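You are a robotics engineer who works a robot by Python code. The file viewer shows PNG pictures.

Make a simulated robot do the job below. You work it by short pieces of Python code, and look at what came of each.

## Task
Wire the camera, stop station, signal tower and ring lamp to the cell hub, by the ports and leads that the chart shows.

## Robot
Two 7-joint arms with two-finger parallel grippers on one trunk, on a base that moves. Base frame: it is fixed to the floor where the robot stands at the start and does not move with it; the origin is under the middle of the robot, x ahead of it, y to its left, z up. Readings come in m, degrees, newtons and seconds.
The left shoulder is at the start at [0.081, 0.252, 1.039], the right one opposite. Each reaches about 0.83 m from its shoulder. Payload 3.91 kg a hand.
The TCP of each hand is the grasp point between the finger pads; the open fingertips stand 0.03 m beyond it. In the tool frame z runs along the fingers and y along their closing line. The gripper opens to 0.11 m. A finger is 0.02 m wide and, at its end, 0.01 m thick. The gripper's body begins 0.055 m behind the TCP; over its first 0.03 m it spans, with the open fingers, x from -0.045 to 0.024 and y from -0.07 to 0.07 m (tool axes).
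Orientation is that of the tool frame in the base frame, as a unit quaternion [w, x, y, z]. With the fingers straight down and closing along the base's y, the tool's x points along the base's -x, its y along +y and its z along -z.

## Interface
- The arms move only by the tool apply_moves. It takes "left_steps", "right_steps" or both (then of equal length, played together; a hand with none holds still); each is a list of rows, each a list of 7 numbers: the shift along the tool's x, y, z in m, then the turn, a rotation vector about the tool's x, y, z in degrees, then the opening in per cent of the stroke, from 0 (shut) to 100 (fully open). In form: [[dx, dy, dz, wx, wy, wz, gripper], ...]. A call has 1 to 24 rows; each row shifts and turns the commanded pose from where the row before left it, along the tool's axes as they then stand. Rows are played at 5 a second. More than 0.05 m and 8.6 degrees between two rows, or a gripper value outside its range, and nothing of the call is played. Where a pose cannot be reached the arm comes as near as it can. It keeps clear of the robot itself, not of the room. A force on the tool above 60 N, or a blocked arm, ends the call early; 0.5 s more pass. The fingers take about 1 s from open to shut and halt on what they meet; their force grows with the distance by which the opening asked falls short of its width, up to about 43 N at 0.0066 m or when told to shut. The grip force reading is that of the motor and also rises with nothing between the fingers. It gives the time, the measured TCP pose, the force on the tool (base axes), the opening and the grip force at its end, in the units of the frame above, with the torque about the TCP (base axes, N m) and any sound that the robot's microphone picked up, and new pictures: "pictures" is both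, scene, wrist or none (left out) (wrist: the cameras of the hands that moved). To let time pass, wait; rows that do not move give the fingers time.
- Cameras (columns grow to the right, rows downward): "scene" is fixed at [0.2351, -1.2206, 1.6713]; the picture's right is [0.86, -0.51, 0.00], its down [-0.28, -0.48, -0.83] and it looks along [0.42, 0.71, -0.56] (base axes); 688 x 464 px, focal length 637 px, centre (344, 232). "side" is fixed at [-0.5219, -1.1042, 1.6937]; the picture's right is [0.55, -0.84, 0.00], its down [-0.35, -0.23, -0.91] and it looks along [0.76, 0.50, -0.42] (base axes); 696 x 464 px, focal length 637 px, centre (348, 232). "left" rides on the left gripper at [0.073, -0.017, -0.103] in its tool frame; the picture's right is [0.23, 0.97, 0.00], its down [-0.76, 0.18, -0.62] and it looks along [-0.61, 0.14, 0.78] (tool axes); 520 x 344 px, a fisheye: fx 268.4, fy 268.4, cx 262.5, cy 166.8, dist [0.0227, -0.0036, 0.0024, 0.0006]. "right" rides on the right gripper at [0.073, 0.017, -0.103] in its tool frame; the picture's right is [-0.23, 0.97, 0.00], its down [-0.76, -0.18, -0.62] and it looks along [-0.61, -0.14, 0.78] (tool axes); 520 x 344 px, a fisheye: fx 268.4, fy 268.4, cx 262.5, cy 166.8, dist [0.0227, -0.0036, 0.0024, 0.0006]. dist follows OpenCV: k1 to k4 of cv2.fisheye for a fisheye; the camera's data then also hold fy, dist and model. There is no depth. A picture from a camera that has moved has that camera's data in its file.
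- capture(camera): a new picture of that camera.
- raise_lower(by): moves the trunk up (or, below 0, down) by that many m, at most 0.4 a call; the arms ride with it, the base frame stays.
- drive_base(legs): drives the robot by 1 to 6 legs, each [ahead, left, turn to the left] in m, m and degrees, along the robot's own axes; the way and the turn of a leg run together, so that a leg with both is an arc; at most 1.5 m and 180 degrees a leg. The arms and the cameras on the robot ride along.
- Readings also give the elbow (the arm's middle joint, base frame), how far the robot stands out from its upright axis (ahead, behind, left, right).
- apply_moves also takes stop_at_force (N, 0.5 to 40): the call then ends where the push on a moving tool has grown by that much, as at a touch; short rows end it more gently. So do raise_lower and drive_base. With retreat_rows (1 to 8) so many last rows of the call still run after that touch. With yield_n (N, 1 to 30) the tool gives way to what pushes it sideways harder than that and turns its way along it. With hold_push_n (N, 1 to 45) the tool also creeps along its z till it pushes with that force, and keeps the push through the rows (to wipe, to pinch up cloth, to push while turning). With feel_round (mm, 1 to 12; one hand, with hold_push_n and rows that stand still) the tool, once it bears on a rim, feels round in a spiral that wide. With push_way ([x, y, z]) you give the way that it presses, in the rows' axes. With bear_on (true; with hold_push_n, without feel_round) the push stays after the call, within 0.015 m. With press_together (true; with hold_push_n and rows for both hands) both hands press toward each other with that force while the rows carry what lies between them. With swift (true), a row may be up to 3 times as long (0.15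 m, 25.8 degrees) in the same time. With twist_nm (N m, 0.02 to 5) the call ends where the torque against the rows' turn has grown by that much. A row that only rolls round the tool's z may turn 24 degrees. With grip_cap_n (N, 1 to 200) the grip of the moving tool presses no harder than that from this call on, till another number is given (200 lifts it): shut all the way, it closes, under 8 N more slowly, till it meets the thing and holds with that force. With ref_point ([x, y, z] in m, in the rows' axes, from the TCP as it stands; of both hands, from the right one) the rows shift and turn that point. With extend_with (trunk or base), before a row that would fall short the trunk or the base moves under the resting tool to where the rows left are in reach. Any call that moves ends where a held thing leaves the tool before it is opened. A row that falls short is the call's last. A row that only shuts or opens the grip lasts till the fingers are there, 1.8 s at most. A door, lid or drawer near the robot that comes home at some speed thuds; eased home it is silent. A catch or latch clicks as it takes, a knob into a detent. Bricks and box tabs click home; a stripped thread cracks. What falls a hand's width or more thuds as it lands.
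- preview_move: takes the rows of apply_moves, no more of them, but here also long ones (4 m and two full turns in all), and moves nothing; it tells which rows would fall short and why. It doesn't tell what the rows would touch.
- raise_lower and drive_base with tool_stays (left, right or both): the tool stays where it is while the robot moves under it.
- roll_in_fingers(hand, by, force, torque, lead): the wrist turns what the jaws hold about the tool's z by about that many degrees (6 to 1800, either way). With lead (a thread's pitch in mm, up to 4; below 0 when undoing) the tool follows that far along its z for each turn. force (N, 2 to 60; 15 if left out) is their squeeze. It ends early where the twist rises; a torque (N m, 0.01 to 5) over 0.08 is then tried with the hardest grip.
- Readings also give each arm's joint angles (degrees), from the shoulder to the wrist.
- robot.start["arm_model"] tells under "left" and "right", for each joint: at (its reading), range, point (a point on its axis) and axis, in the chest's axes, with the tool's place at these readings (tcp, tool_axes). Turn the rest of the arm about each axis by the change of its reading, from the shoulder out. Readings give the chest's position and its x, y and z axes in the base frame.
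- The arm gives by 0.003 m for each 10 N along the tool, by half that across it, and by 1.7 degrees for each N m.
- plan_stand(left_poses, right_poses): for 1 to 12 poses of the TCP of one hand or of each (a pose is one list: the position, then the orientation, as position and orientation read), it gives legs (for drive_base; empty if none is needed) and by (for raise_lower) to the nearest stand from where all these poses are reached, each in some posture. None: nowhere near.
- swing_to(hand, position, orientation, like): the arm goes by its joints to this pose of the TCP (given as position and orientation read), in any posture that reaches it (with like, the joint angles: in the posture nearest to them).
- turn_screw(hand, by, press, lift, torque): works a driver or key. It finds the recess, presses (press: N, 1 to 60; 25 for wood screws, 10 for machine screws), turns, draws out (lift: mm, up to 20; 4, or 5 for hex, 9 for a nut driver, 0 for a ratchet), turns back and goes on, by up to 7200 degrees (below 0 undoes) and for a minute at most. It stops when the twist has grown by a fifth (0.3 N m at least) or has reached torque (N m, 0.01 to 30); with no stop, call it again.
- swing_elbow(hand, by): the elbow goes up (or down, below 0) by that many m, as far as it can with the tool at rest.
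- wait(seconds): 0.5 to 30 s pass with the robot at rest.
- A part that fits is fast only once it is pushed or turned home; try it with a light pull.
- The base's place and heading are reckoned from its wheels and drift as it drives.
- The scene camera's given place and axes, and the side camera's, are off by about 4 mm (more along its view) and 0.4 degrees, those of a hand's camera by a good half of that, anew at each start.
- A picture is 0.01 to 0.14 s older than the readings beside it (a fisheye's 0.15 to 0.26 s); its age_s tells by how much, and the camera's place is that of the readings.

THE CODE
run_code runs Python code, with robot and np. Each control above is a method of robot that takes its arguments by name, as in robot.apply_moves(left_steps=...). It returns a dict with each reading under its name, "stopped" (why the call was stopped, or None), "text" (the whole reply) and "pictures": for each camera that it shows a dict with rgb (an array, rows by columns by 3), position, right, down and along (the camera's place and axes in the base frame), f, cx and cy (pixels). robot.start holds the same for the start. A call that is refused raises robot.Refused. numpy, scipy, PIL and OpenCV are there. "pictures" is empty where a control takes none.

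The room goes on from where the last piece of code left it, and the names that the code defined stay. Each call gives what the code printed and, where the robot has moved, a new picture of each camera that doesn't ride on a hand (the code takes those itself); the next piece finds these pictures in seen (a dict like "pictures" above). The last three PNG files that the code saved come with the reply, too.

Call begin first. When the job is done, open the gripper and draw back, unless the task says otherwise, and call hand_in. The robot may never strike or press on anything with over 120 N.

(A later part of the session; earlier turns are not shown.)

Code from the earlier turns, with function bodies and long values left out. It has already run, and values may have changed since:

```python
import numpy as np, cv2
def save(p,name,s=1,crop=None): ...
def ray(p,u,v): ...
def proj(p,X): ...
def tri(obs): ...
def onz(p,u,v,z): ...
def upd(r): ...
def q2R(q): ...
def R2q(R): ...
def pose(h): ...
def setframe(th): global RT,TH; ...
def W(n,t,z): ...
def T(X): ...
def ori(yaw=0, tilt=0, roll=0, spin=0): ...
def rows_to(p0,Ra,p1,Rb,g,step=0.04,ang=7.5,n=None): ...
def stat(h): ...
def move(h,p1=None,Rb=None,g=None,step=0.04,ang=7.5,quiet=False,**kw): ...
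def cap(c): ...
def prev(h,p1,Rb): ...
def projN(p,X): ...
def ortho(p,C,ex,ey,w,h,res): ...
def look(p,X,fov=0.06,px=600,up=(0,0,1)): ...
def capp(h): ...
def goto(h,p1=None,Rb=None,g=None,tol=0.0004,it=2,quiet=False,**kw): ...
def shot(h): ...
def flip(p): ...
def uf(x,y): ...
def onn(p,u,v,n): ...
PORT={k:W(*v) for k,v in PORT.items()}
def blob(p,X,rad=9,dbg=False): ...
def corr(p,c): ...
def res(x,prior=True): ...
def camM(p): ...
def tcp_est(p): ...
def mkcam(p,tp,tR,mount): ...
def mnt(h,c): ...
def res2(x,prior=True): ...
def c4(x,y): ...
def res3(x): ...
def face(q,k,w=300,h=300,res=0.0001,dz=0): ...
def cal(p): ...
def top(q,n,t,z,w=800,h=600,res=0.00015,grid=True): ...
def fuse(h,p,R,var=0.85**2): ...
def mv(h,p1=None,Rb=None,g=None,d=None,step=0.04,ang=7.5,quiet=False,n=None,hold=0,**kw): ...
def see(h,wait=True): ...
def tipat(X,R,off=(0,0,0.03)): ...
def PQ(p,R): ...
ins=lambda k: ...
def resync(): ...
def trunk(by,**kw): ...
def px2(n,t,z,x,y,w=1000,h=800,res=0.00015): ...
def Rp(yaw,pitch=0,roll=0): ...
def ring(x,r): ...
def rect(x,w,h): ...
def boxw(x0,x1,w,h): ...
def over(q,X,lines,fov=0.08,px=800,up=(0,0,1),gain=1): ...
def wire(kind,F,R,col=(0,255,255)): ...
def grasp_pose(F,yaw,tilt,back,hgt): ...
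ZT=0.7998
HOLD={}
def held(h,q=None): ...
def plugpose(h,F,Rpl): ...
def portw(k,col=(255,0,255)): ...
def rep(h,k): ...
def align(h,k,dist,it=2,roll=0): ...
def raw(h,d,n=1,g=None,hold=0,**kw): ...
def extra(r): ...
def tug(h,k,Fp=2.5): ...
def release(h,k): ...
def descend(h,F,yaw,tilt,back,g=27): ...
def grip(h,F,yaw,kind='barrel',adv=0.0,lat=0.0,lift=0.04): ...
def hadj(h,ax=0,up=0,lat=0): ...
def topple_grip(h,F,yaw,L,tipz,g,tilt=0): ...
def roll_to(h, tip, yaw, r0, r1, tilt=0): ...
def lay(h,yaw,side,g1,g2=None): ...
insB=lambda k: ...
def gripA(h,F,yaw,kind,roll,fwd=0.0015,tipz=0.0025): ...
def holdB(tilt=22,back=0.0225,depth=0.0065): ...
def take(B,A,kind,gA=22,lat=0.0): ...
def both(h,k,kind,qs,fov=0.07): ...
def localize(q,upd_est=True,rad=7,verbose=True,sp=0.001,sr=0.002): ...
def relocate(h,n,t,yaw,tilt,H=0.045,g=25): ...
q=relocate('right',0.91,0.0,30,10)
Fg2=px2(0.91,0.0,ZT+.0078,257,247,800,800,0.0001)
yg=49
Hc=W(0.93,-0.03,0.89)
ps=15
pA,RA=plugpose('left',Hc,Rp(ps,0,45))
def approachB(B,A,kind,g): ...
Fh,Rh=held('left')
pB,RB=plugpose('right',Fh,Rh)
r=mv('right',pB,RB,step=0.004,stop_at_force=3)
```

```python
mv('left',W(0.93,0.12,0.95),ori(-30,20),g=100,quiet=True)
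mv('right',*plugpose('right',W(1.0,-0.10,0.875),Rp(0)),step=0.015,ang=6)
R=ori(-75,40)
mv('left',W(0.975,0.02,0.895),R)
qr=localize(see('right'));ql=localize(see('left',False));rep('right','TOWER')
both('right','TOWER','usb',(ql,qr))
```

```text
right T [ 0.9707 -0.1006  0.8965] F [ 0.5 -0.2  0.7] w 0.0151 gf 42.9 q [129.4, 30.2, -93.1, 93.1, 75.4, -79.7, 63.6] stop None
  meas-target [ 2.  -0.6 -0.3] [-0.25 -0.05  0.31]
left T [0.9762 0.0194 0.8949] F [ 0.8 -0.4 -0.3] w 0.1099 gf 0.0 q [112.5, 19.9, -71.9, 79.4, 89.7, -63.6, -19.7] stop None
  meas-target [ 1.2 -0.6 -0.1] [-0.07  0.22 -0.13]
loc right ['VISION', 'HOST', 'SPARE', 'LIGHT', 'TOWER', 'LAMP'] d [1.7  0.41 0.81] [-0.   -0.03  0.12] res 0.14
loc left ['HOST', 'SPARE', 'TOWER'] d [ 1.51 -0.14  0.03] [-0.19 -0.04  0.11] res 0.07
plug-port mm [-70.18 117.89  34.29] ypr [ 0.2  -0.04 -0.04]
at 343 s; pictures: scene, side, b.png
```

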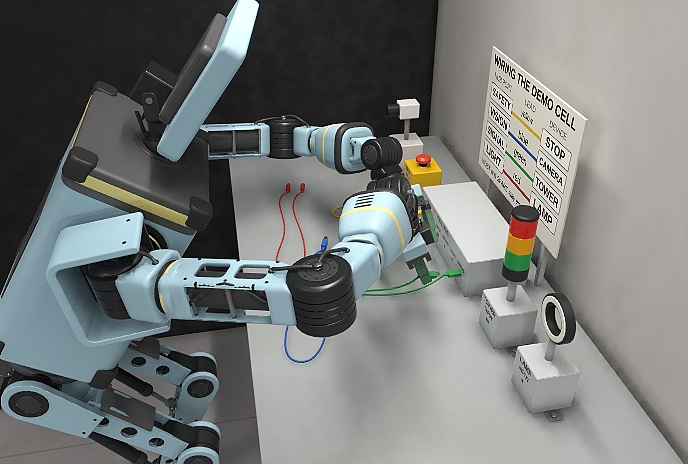

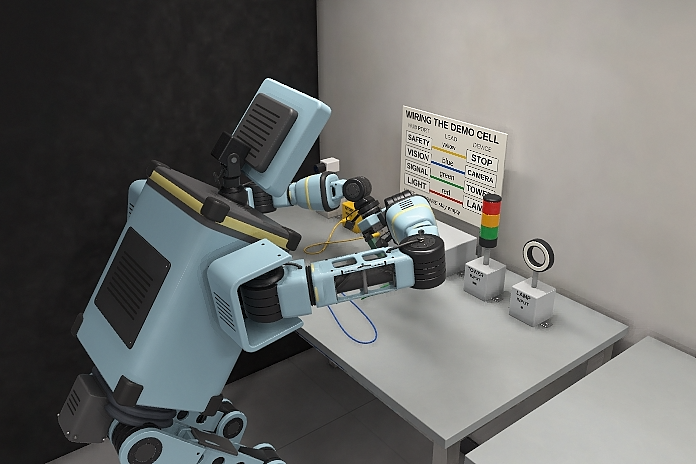

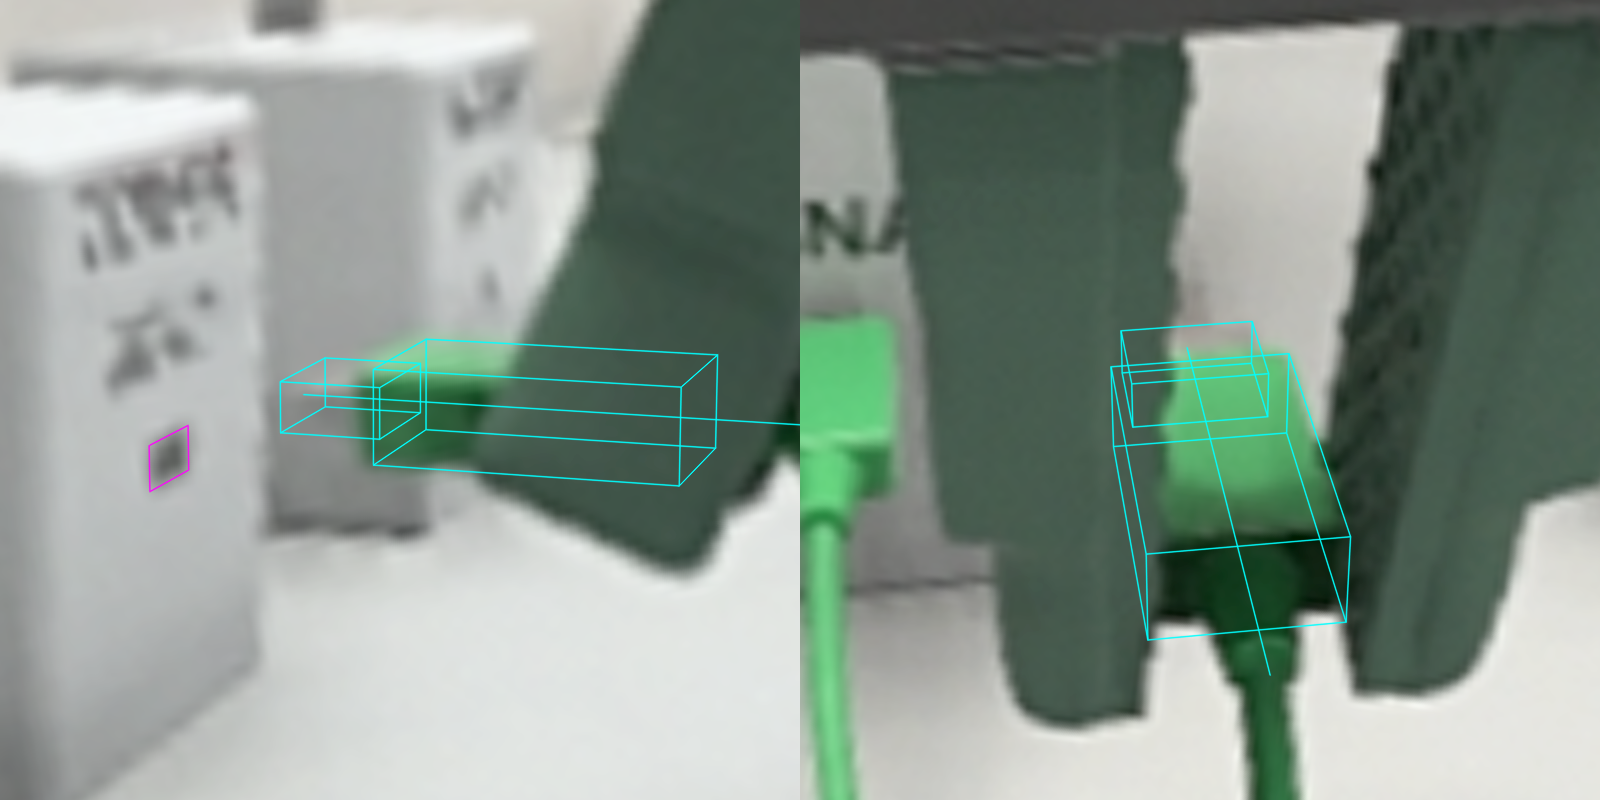

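```python
hadj('right',0.0012,-0.0002)
mv('right',*plugpose('right',PORT['TOWER']+W(-0.04,0,0.02),Rp(0)),step=0.015)
mv('right',*plugpose('right',PORT['TOWER']+W(-0.022,0,0),Rp(0)),step=0.01,stop_at_force=5)
qr=localize(see('right'))
qr=align('right','TOWER',0.013,3)
im1=over(qr,held('right')[0],wire('usb',*held('right'))+portw('TOWER'),0.06,700,gain=1.3)
r=mv('right',d=(0.015,0,0),step=0.001,stop_at_force=8)
qr=localize(see('right'));rep('right','TOWER');stat('right')
save(np.hstack([im1,over(qr,held('right')[0],wire('usb',*held('right'))+portw('TOWER'),0.06,700,gain=1.3)]),'a.png')
```

```text
right T [ 0.9993 -0.2168  0.8816] F [ 0.4 -1.2  0.8] w 0.0146 gf 42.7 q [130.1, 42.4, -94.7, 89.2, 78.4, -74.4, 47.9] stop None
  meas-target [-0.6  0.5 -2.2] [0.11 0.02 0.38]
right T [ 1.017  -0.2171  0.8633] F [-0.3 -0.2 -0.3] w 0.0146 gf 43.3 q [127.7, 40.0, -94.9, 84.3, 77.4, -72.3, 46.4] stop None
  meas-target [-0.9  0.2 -0.5] [-0.01  0.02 -0.23]
loc right ['LIGHT', 'LAMP'] d [ 0.07 -0.5  -0.67] [ 0.01  0.01 -0.04] res 0.01
loc right ['LIGHT', 'LAMP'] d [-0.44 -0.22 -0.58] [ 0.04  0.01 -0.03] res 0.02
plug-port mm [-13.84  -0.08  -0.9 ] ypr [-0.06  0.03  0.04]
loc right ['LIGHT', 'LAMP'] d [ 0.35 -0.38  0.11] [ 0.04 -0.   -0.05] res 0.02
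plug-port mm [-12.87  -0.44   0.13] ypr [-0.09 -0.    0.03]
loc right ['LIGHT', 'LAMP'] d [0.18 0.86 0.08] [-0.09 -0.01  0.13] res 0.03
plug-port mm [-13.     0.97   0.2 ] ypr [ 0.19 -0.   -0.11]
  >> ["stopped in row 12 (right hand): the force on the tool changed by as much as was asked; the commanded pose now lies on the row's line, as far along as the tool got"]
right T [ 1.0343 -0.2178  0.864 ] F [-2.  -2.4  1.1] w 0.0146 gf 43.4 q [126.3, 37.1, -94.5, 78.4, 77.8, -71.5, 43.1] stop stopped in row 12 (right hand): the force on the tool changed by as much as was asked; the commanded pose now lies on the row's line, as far along as the tool got
  meas-target [-7.6 -1.4  0. ] [-0.15  0.28 -0.12]
loc right ['LAMP'] d [ 0.57  0.83 -0.91] [0.03 0.   0.02] res 0.02
plug-port mm [-5.23  0.21 -0.01] ypr [ 0.01  0.2  -0.31]
right T [ 1.0343 -0.2178  0.864 ] F [-0.9 -2.6  1.2] w 0.0146 gf 43.1 q [126.3, 37.1, -94.5, 78.4, 77.8, -71.5, 43.1] stop None
at 353 s; pictures: scene, side, a.png
```

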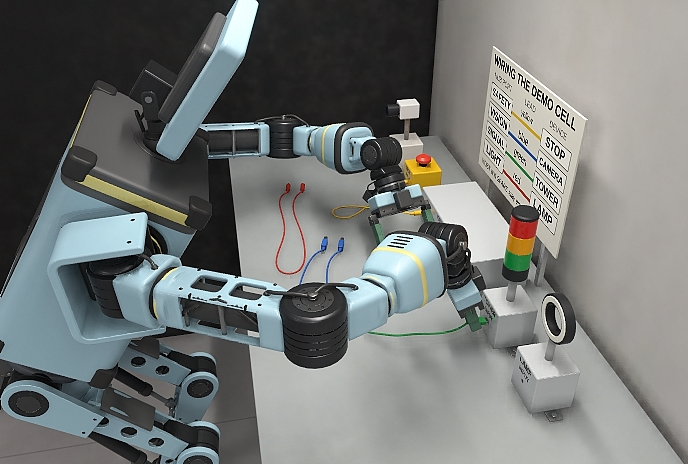

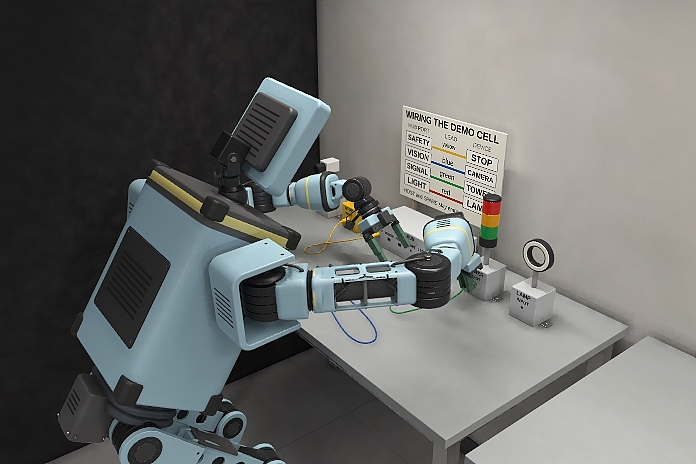

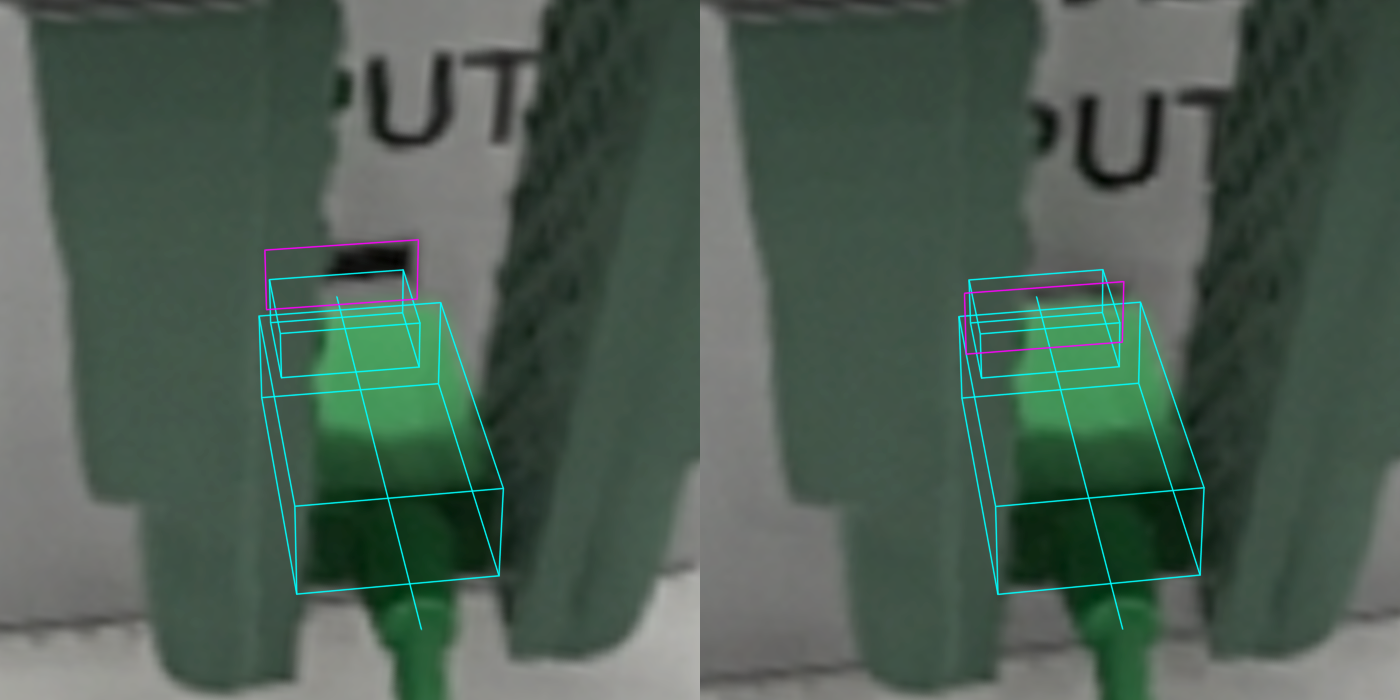

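```python
def seat(h,k,kind,dist=0.012,lat=0,up=0,Fm=20):
    r=mv(h,d=(dist,lat,up),step=0.001,stop_at_force=Fm)
    q=localize(see(h));rep(h,k);stat(h)
    save(over(q,held(h)[0],wire(kind,*held(h))+portw(k),0.06,700,gain=1.3),'a.png')
    return 'snap' in r['text'] or 'click' in r['text']
ok=seat('right','TOWER','usb',0.012,-0.0006)
if ok: tug('right','TOWER',1.5)
```

```text
>> ['heard: snap']
right T [ 1.0392 -0.2175  0.8636] F [-20.1  -2.3   0. ] w 0.0146 gf 42.8 q [125.9, 35.7, -93.9, 75.3, 79.0, -72.0, 41.0] stop None
  meas-target [-7.5  0.1 -0.3] [0.46 0.76 0.  ]
loc right ['LAMP'] d [1.58 0.7  0.35] [-0.01 -0.01  0.03] res 0.02
plug-port mm [-0.03  0.24  0.1 ] ypr [ 0.01  1.15 -0.13]
right T [ 1.0393 -0.2174  0.8636] F [-19.2  -1.7   0.4] w 0.0146 gf 43.0 q [125.9, 35.7, -93.9, 75.2, 79.0, -72.1, 41.0] stop None
right T [ 1.0391 -0.2174  0.8634] F [-11.9  -1.7   0.3] w 0.0146 []
right T [ 1.039  -0.2174  0.8632] F [-5.4 -2.   0.2] w 0.0146 []
right T [ 1.039  -0.217   0.8631] F [-1.7 -2.6  0.9] w 0.0146 []
right T [ 1.0389 -0.2169  0.863 ] F [ 4.3 -1.7  0.4] w 0.0146 []
loc right ['LAMP'] d [0.46 0.12 0.47] [-0.02 -0.01  0.02] res 0.01
plug-port mm [-0.44  0.62  0.2 ] ypr [-0.09 -0.14 -0.03]
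at 361 s; pictures: scene, side, a.png
```

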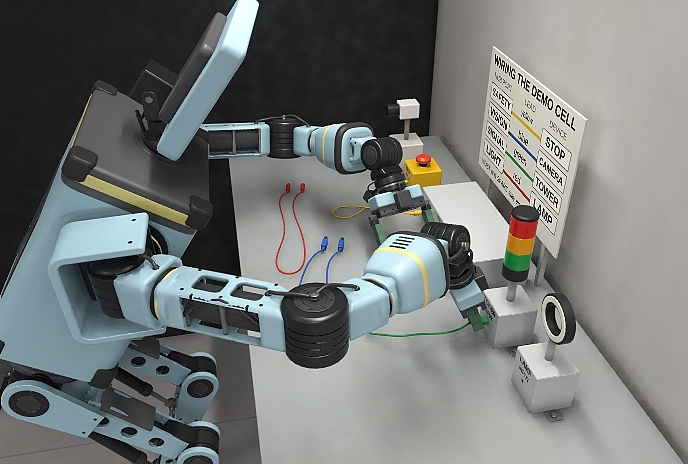

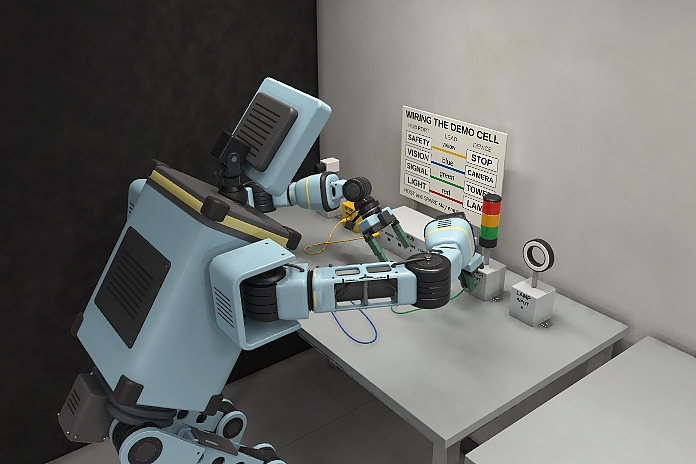

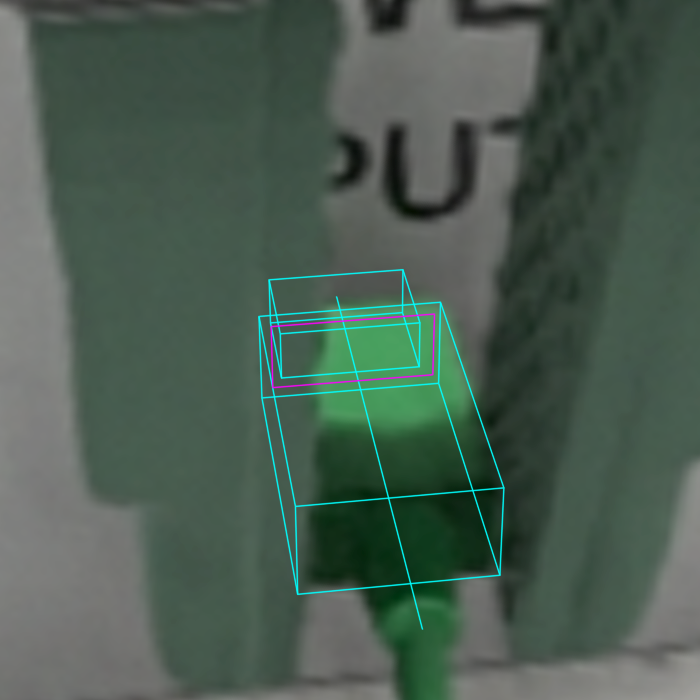

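```python
release('right','TOWER')
mv('right',W(0.93,-0.28,0.96),ori(0,22))
mv('left',W(0.92,0.15,0.94),ori(-20,22),g=50,quiet=True)
mv('left',W(0.84,0.40,0.92),ori(30,20))
R=ori(82,23)
prev('left',tipat(W(0.80,0.43,ZT+0.03),R),R)
prev('left',tipat(W(0.76,0.44,ZT+0.003),R),R)
```

```text
right T [ 1.039  -0.217   0.8631] F [-4.6 -2.5  0.4] w 0.0146 []
right T [ 1.0389 -0.217   0.8632] F [ 0.3  0.4 -0.4] w 0.0325 []
right T [ 0.929  -0.2791  0.9607] F [-0.2 -0.7  0.3] w 0.0325 gf 0.0 q [136.9, 57.3, -90.4, 103.6, 83.6, -83.1, 45.6] stop None
  meas-target [-1.   0.9  0.7] [-0.2  -0.29  0.44]
left T [0.8391 0.3999 0.92  ] F [-0.1 -0.3 -0.3] w 0.0548 gf 0.2 q [120.0, 70.3, -75.7, 123.0, 75.1, -97.1, 80.9] stop None
  meas-target [-0.9 -0.1  0. ] [-0.2  -0.16  0.15]
every row is in reach
every row is in reach
at 370 s; pictures: scene, side
```

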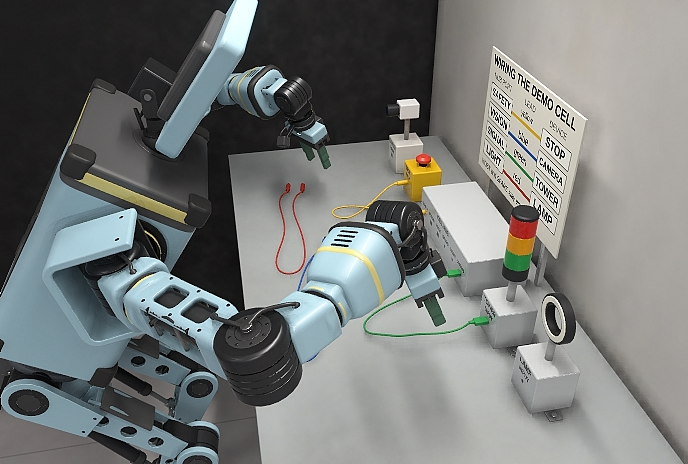

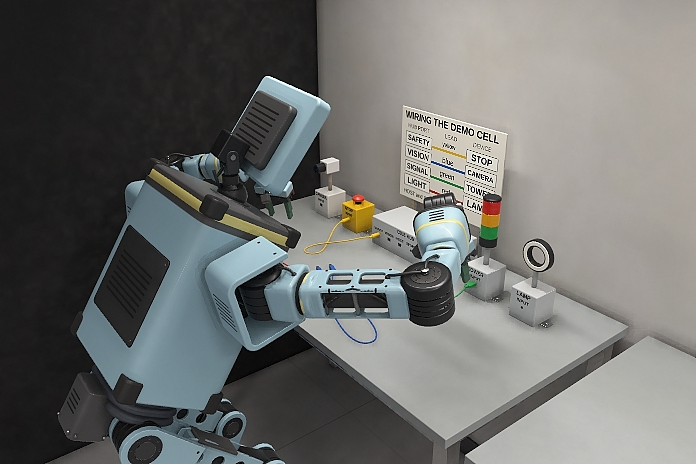

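```python
R=ori(80,15)
mv('left',tipat(W(0.77,0.43,ZT+0.035),R),R,g=75)
q=see('left')
save(top(q,0.78,0.43,ZT+0.006,1000,800,0.00012),'b.png')
```

```text
left T [0.7695 0.4238 0.8634] F [-0.1  0.2  0.1] w 0.083 gf 0.1 q [111.3, 74.6, -75.9, 128.1, 77.7, -104.2, 132.1] stop None
  meas-target [ 0.9  1.4 -0.4] [ 0.15 -0.12  0.09]
at 372 s; pictures: scene, side, b.png
```

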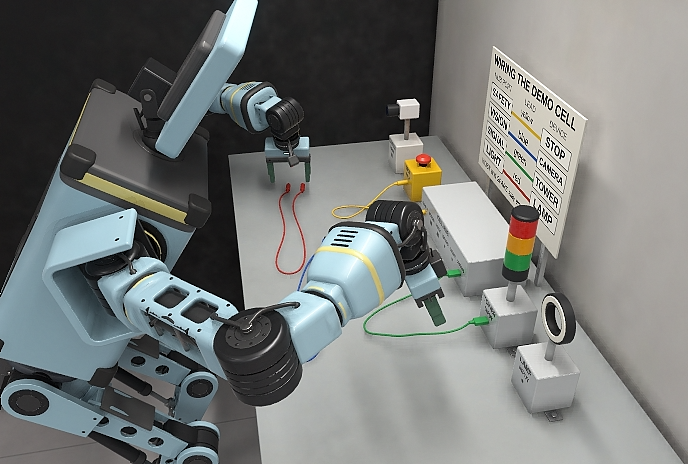

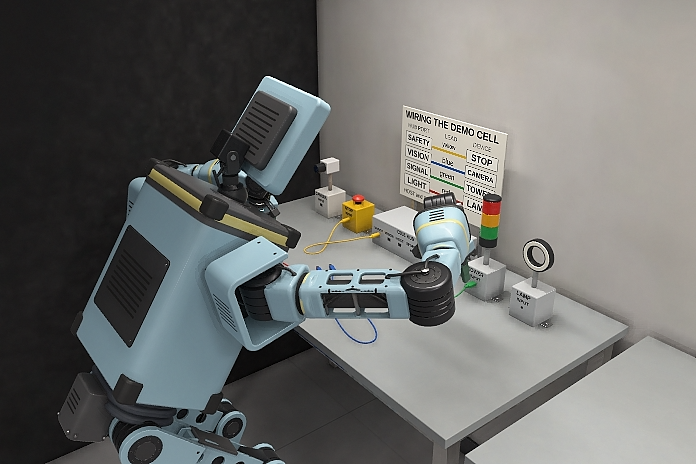

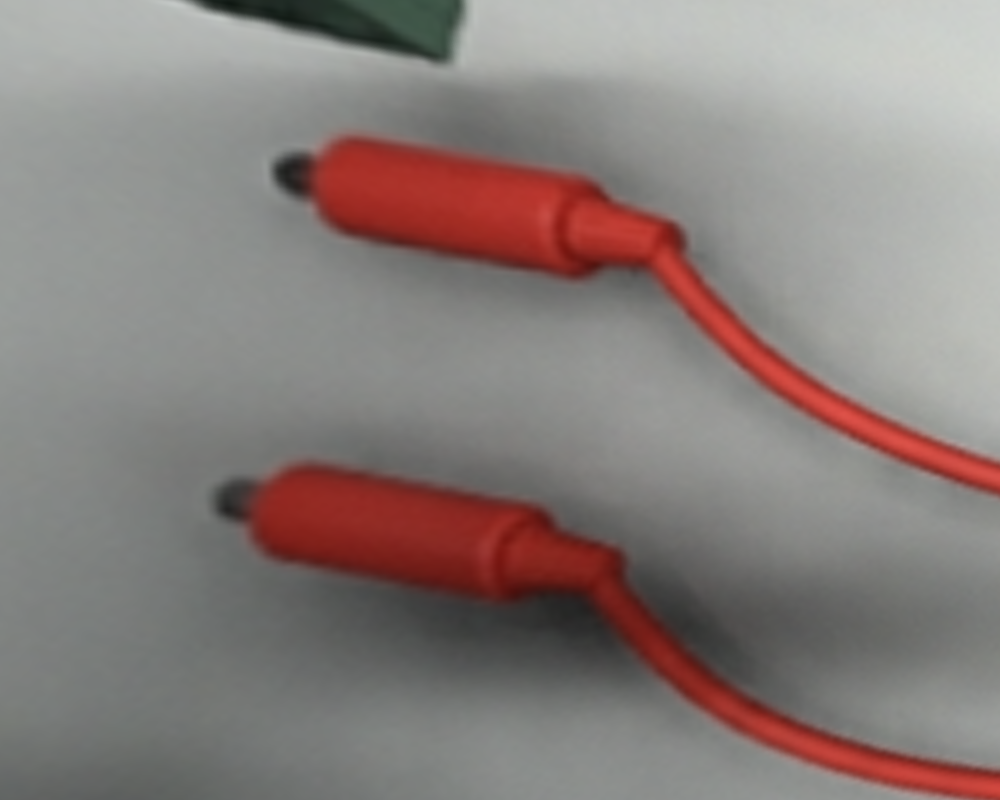

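```python
F=px2(0.78,0.43,ZT+.006,287,510,1000,800,0.00012);yaw=79.8
q=descend('left',F,yaw,22,0.015)
save(over(q,F,wire('barrel',F,Rp(yaw))),'b.png')
q=grip('left',F,yaw,lift=0.04)
```

```text
>> ["stopped in row 5 (left hand): the force on the tool changed by as much as was asked; the commanded pose now lies on the row's line, as far along as the tool got"]
low corner z 0.8006821449445446
left T [0.7623 0.43   0.8317] F [ 0.8  0.5 -0.8] w 0.0293 gf 0.1 q [113.3, 73.8, -84.5, 130.9, 69.6, -104.6, 135.7] stop None
[-0.015   0.      0.0346] 22.097668133561054
left T [0.7628 0.4293 0.8717] F [-0.4 -0.8  0. ] w 0.0105 gf 42.9 q [116.9, 73.8, -80.3, 130.9, 75.1, -109.6, 134.3] stop None
  meas-target [ 0.8  0.2 -0.5] [-0.01  0.04 -0.03]
at 381 s; pictures: scene, side, b.png, a.png
```

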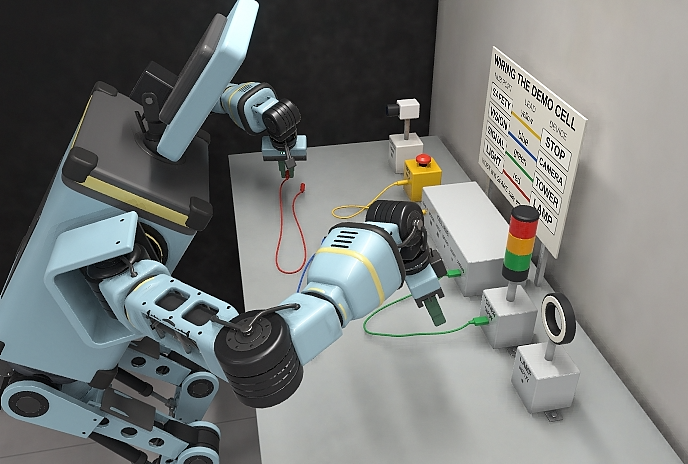

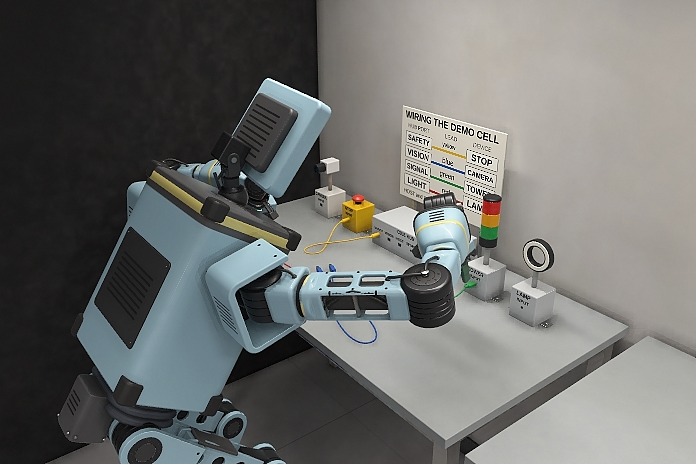

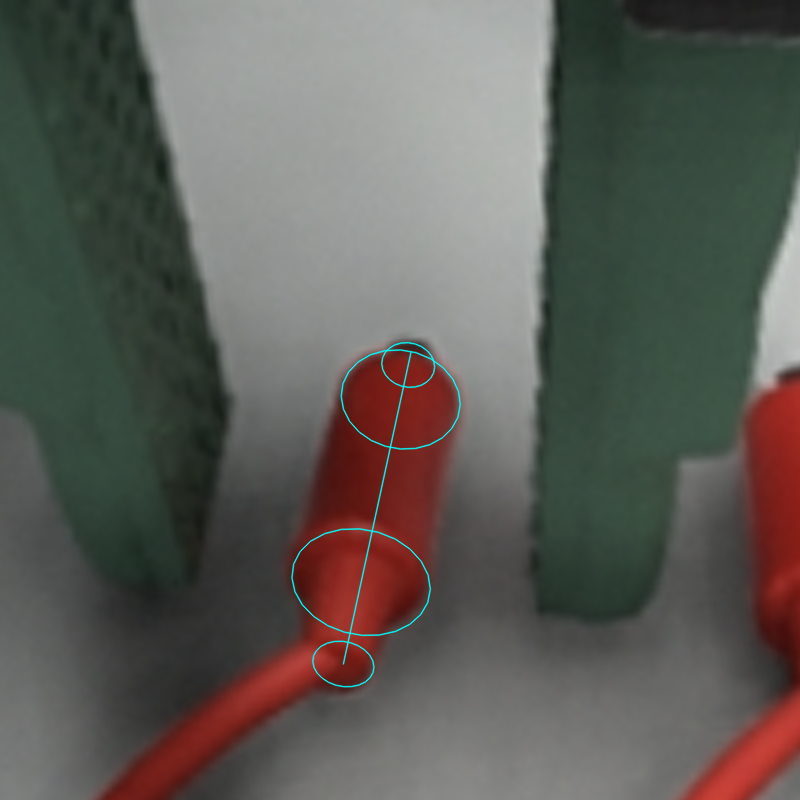

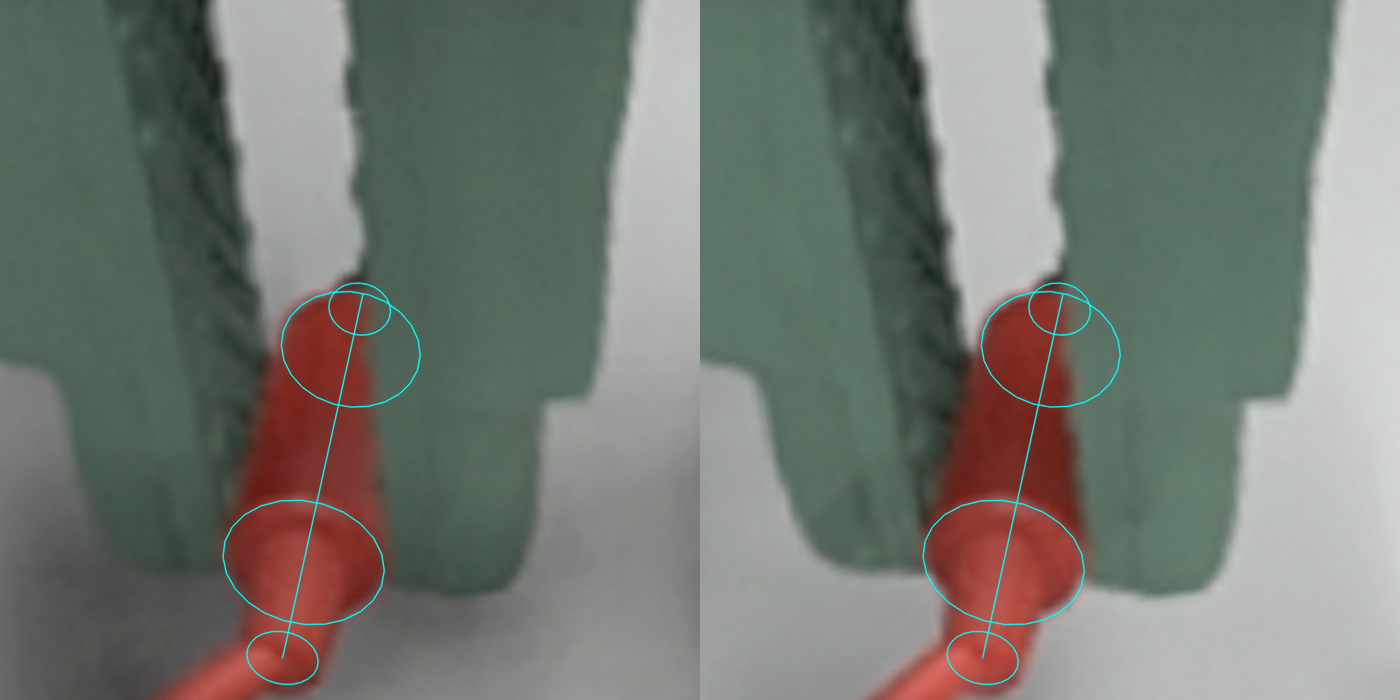

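```python
mv('left',W(0.81,0.38,0.97),ori(55,22),step=0.02)
mv('left',W(0.89,0.22,0.98),ori(25,22),step=0.02)
s1=cap('scene')
mv('left',W(0.97,0.04,0.93),ori(0,22),step=0.02)
mv('left',*plugpose('left',PORT['LIGHT']+W(-0.025,0,0),Rp(0)),step=0.015)
q=localize(see('left'));rep('left','LIGHT')
save(flip(q),'a.png',2)
save(over(q,held('left')[0],wire('barrel',*held('left'))+portw('LIGHT'),0.06,700,gain=1.3),'b.png')
```

```text
left T [0.8089 0.3782 0.9722] F [-0.3 -0.3 -0.4] w 0.0105 gf 42.7 q [139.6, 63.7, -86.9, 124.6, 85.2, -109.7, 112.9] stop None
  meas-target [-1.1 -1.8  2.2] [-0.09 -0.11  0.07]
left T [0.8897 0.2195 0.9806] F [-0.3 -0.2  0.4] w 0.0105 gf 43.2 q [139.6, 38.2, -89.0, 109.2, 83.6, -98.5, 94.5] stop None
  meas-target [-0.3 -0.5  0.6] [ 0.05  0.08 -0.27]
left T [0.9694 0.0398 0.9332] F [-0.2  0.5  0.1] w 0.0105 gf 43.2 q [134.3, 10.0, -91.9, 79.0, 79.5, -84.4, 70.4] stop None
  meas-target [-0.6 -0.2  3.2] [0.19 0.1  0.03]
left T [ 1.0196 -0.0137  0.8692] F [-0.8 -0.7  0.5] w 0.0105 gf 42.5 q [127.0, -3.9, -94.6, 54.8, 76.0, -76.9, 62.0] stop None
  meas-target [-1.2 -1.3  1.3] [ 0.03 -0.12  0.13]
loc left ['VISION', 'HOST'] d [0.09 0.02 0.86] [ 0.   -0.01  0.02] res 0.05
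plug-port mm [-25.52  -0.37   1.44] ypr [ 0.05 -0.06 -0.  ]
at 390 s; pictures: scene, side, a.png, b.png
```

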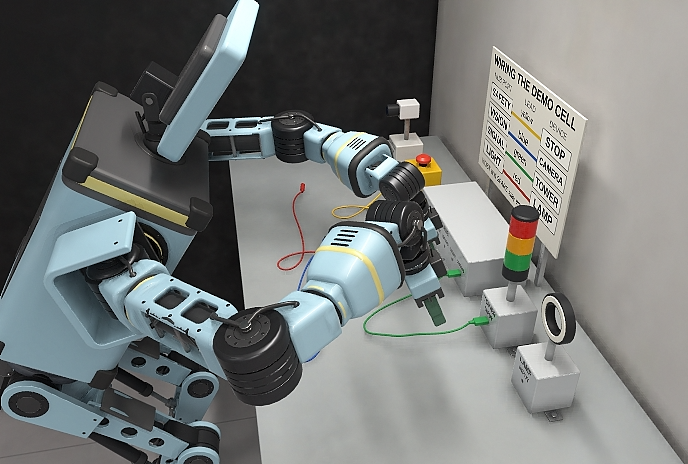

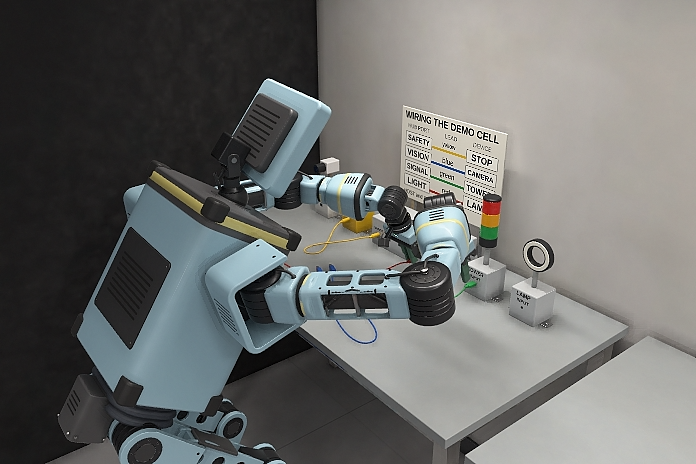

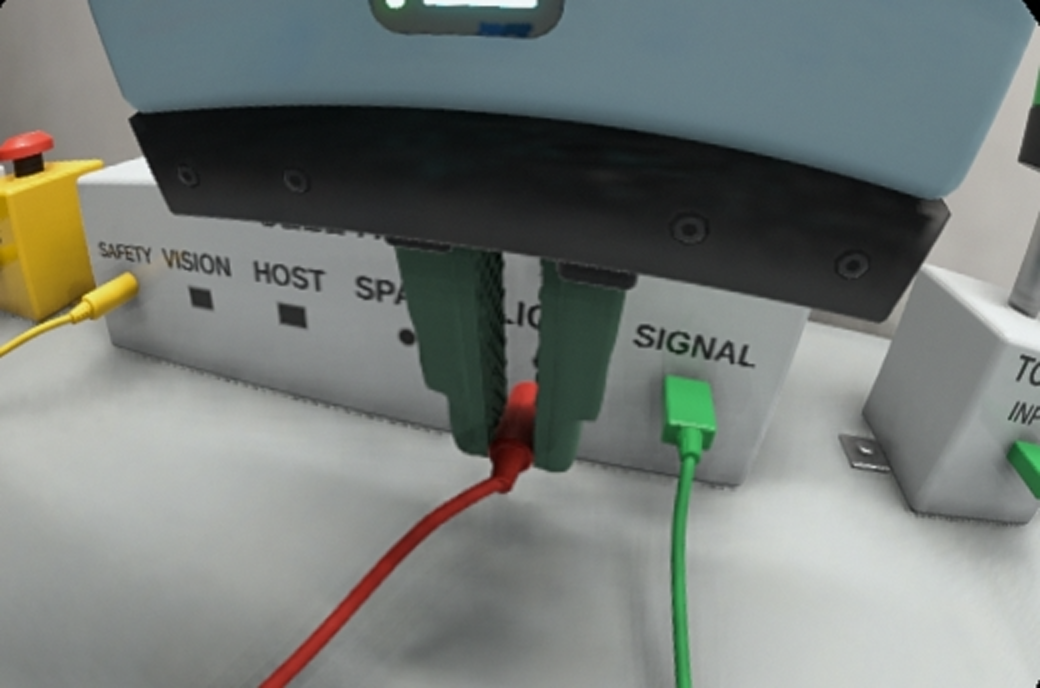

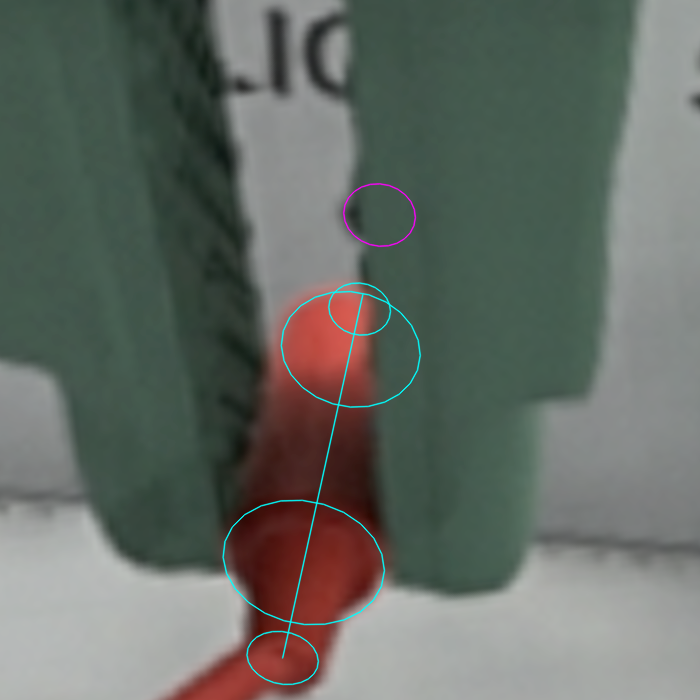

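```python
hadj('left',0,0.0002)
def insert(h,k,kind,d0=0.013,lim=-0.0072):
    q=align(h,k,d0,3)
    r=mv(h,d=(d0+0.002,0,0),step=0.001,stop_at_force=8,quiet=True)
    q=localize(see(h));rep(h,k);stat(h)
    if T(held(h)[0]-PORT[k])[0]<lim:
        print('NOT ENTERED');save(over(q,held(h)[0],wire(kind,*held(h))+portw(k),0.06,700,gain=1.3),'a.png');return False
    ok=seat(h,k,kind,0.011)
    if ok: tug(h,k,1.5)
    return ok
ok=insert('left','LIGHT','barrel');print(ok)
```

```text
loc left ['VISION', 'HOST', 'SPARE'] d [-1.6   0.43 -0.28] [-0.01  0.01  0.05] res 0.03
plug-port mm [-15.     0.49  -0.42] ypr [ 0.07 -0.02 -0.02]
loc left ['VISION', 'HOST', 'SPARE'] d [ 0.64 -0.53  0.62] [-0.04 -0.01  0.01] res 0.04
plug-port mm [-12.38  -0.5    0.71] ypr [ 0.04 -0.03 -0.05]
loc left ['VISION', 'HOST', 'SPARE'] d [ 0.34 -0.45 -0.24] [-0.04 -0.    0.  ] res 0.03
plug-port mm [-12.47  -0.55  -0.43] ypr [ 0.02 -0.02 -0.05]
  >> ["stopped in row 11 (left hand): the force on the tool changed by as much as was asked; the commanded pose now lies on the row's line, as far along as the tool got"]
loc left ['VISION', 'HOST', 'SPARE'] d [ 1.12 -0.1   0.82] [-0.02 -0.01 -0.  ] res 0.03
plug-port mm [-4.56 -0.02 -0.83] ypr [-0.23  0.11 -0.26]
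left T [ 1.0413 -0.0117  0.8669] F [-1.2 -2.3  2. ] w 0.0105 gf 43.1 q [125.8, -7.2, -93.4, 45.3, 76.2, -75.6, 55.4] stop None
  >> ['heard: snap']
left T [ 1.0465 -0.013   0.8673] F [-11.5   0.7   2.7] w 0.0105 gf 43.5 q [125.4, -9.5, -92.7, 39.8, 77.0, -75.8, 52.0] stop None
  meas-target [-5.8 -0.8  0.4] [0.34 0.72 0.1 ]
loc left ['VISION', 'HOST', 'SPARE'] d [0.4  0.21 0.62] [ 0.02 -0.01 -0.02] res 0.02
plug-port mm [ 0.56  0.03 -0.73] ypr [-0.18  0.91 -0.14]
left T [ 1.0465 -0.013   0.8673] F [-13.2   1.5   3.6] w 0.0105 gf 42.7 q [125.4, -9.5, -92.7, 39.9, 76.9, -75.9, 52.0] stop None
left T [ 1.0462 -0.0129  0.8671] F [-3.7 -1.   2.6] w 0.0105 []
left T [ 1.0461 -0.0129  0.867 ] F [-3.  -2.   1.9] w 0.0105 []
left T [ 1.0459 -0.0129  0.8668] F [ 3.1 -1.8  2.8] w 0.0105 []
loc left ['VISION', 'HOST', 'SPARE'] d [0.21 0.46 0.84] [ 0.02 -0.01 -0.01] res 0.02
plug-port mm [ 0.36 -0.01 -0.69] ypr [-0.21 -0.14 -0.27]
True
at 403 s; pictures: scene, side, a.png
```

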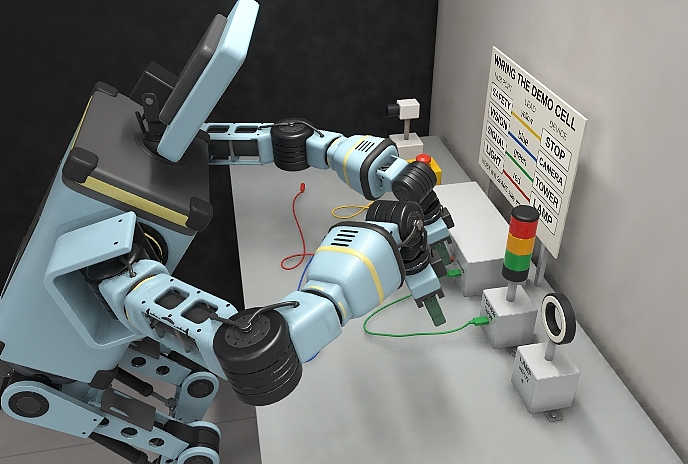

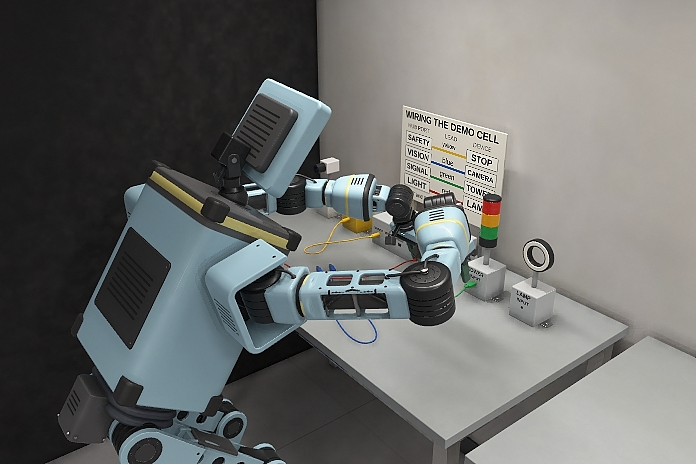

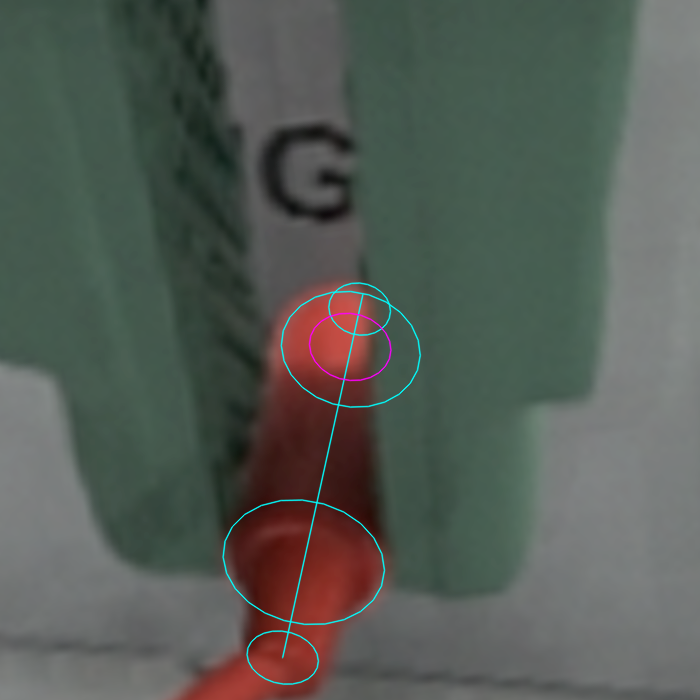

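```python
release('left','LIGHT')
mv('left',W(0.92,0.18,0.96),ori(10,20),g=75,quiet=True)
q=see('left');save(flip(q),'a.png',2)
mv('left',W(0.84,0.40,0.92),ori(40,20),quiet=True)
R=ori(80,15)
mv('left',tipat(W(0.80,0.425,ZT+0.035),R),R,g=75)
q=see('left')
save(top(q,0.80,0.43,ZT+0.006,1000,800,0.00012),'b.png')
```

```text
left T [ 1.046 -0.013  0.867] F [-3.2  0.3  3.9] w 0.0105 []
left T [ 1.046  -0.0129  0.867 ] F [-0.6  0.5  0.3] w 0.0336 []
left T [0.7985 0.4178 0.8619] F [-0.3 -0.2  0. ] w 0.082 gf 0.0 q [128.1, 70.6, -94.1, 122.4, 80.0, -99.4, 131.8] stop None
  meas-target [-0.2  0.4 -1.9] [ 0.17 -0.37  0.07]
at 412 s; pictures: scene, side, a.png, b.png
```

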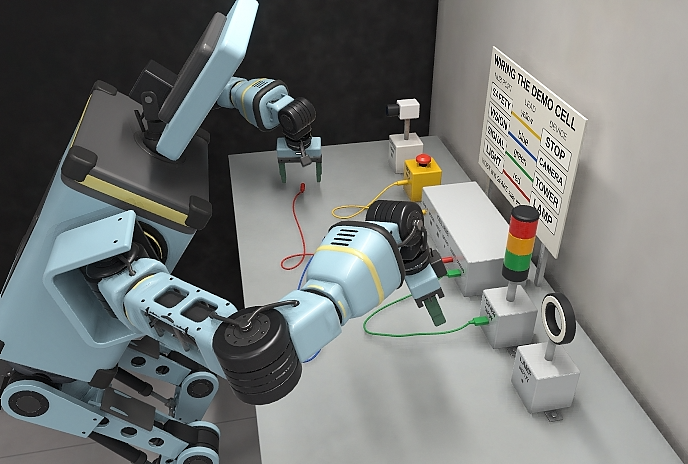

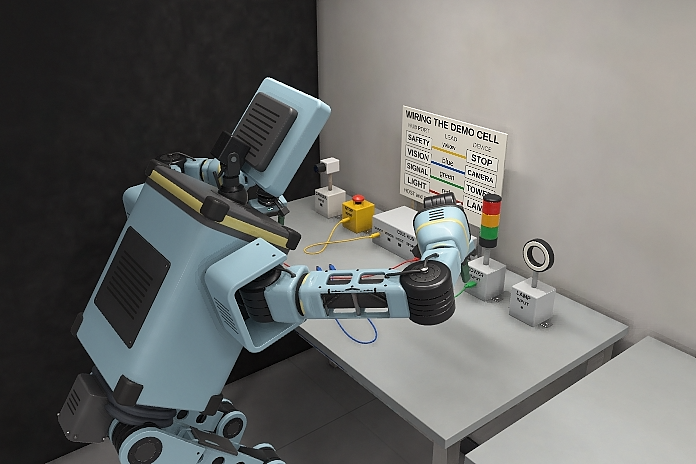

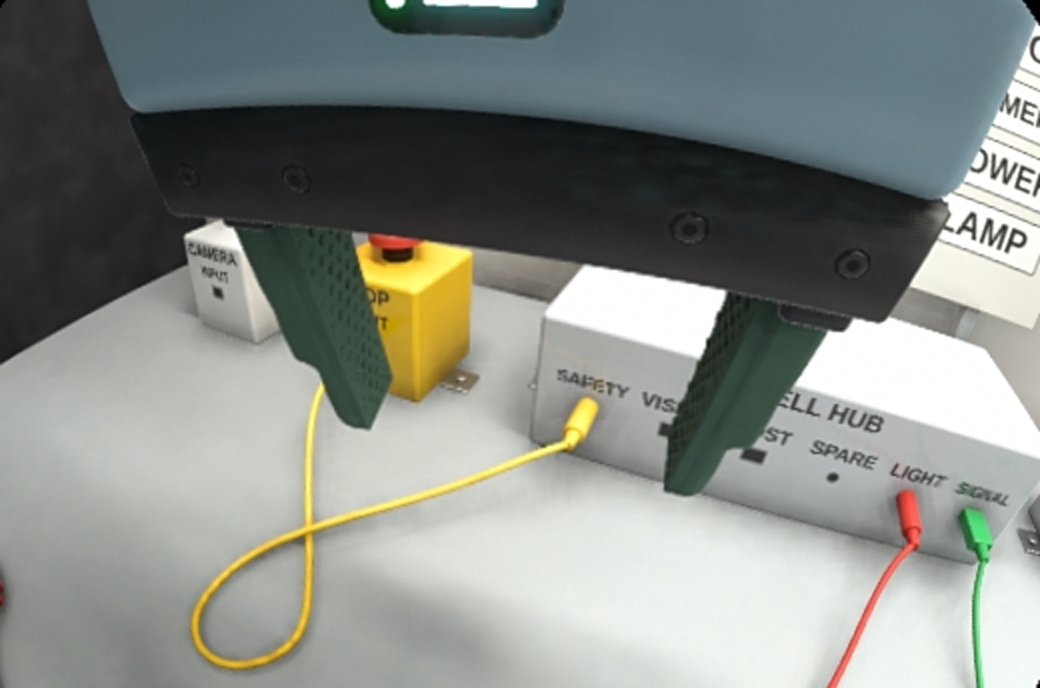

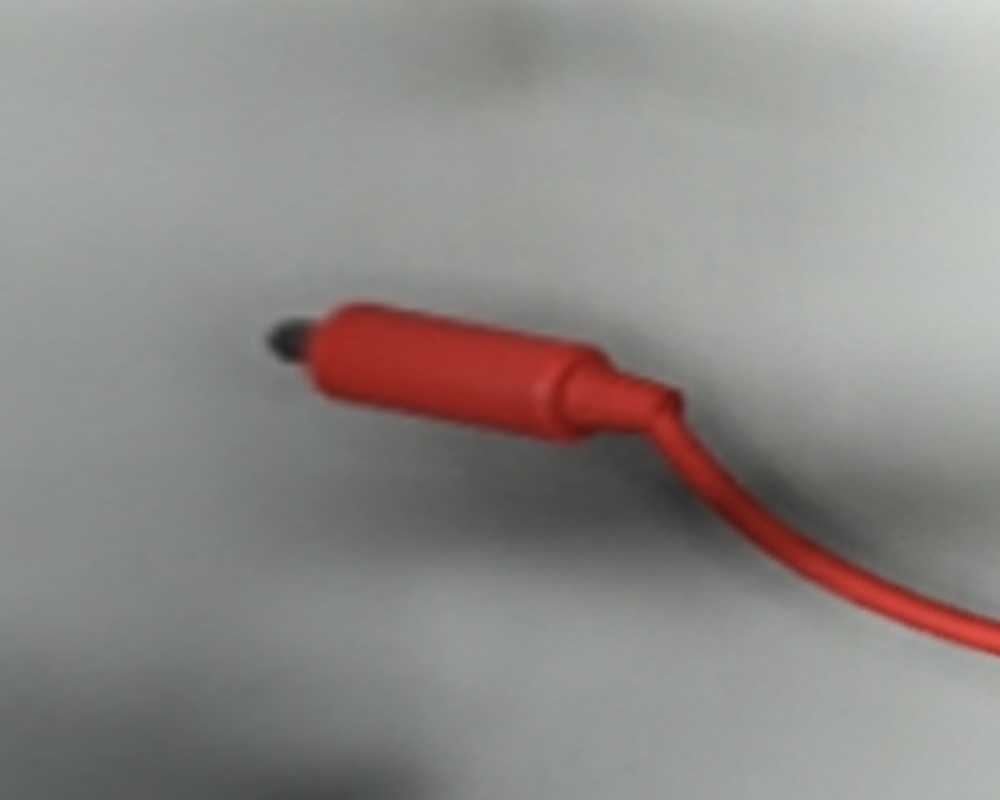

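```python
F=px2(0.80,0.43,ZT+.006,343,350,1000,800,0.00012);yaw=79.3
q=descend('left',F,yaw,10,0.014)
q=grip('left',F,yaw,lift=0.04)
mv('right',W(0.88,-0.42,1.0),ori(0,22),quiet=True)
mv('left',W(0.83,0.38,1.0),ori(55,10),step=0.02)
mv('left',W(0.88,0.25,1.13),ori(30,15),step=0.02)
s=cap('scene');save(s,'b.png',3,(220,130,500,400))
```

```text
>> ["stopped in row 6 (left hand): the force on the tool changed by as much as was asked; the commanded pose now lies on the row's line, as far along as the tool got"]
low corner z 0.8001824058514829
left T [0.8024 0.4299 0.8319] F [0.1 0.4 0.8] w 0.0296 gf 0.1 q [123.9, 73.2, -94.3, 119.3, 80.0, -92.5, 126.2] stop None
[-0.0143  0.      0.0288] 10.145488176552949
left T [0.8006 0.4308 0.873 ] F [0.5 0.5 0. ] w 0.0109 gf 42.9 q [127.1, 73.6, -90.5, 119.6, 84.2, -98.0, 125.3] stop None
  meas-target [-1.3  0.7  1.4] [-0.   -0.05  0.  ]
left T [0.829  0.3824 0.9998] F [-0.6  0.8 -0.2] w 0.0109 gf 42.9 q [137.2, 62.5, -81.7, 112.4, 94.6, -109.4, 105.5] stop None
  meas-target [-1.   2.4 -0.2] [-0.11  0.31  0.26]
left T [0.8822 0.2484 1.1293] F [0.5 0.7 0. ] w 0.0109 gf 43.1 q [151.6, 36.0, -83.1, 91.5, 99.3, -111.9, 86.7] stop None
  meas-target [ 2.2 -1.6 -0.7] [0.02 0.34 0.01]
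at 427 s; pictures: scene, side, a.png, b.png
```

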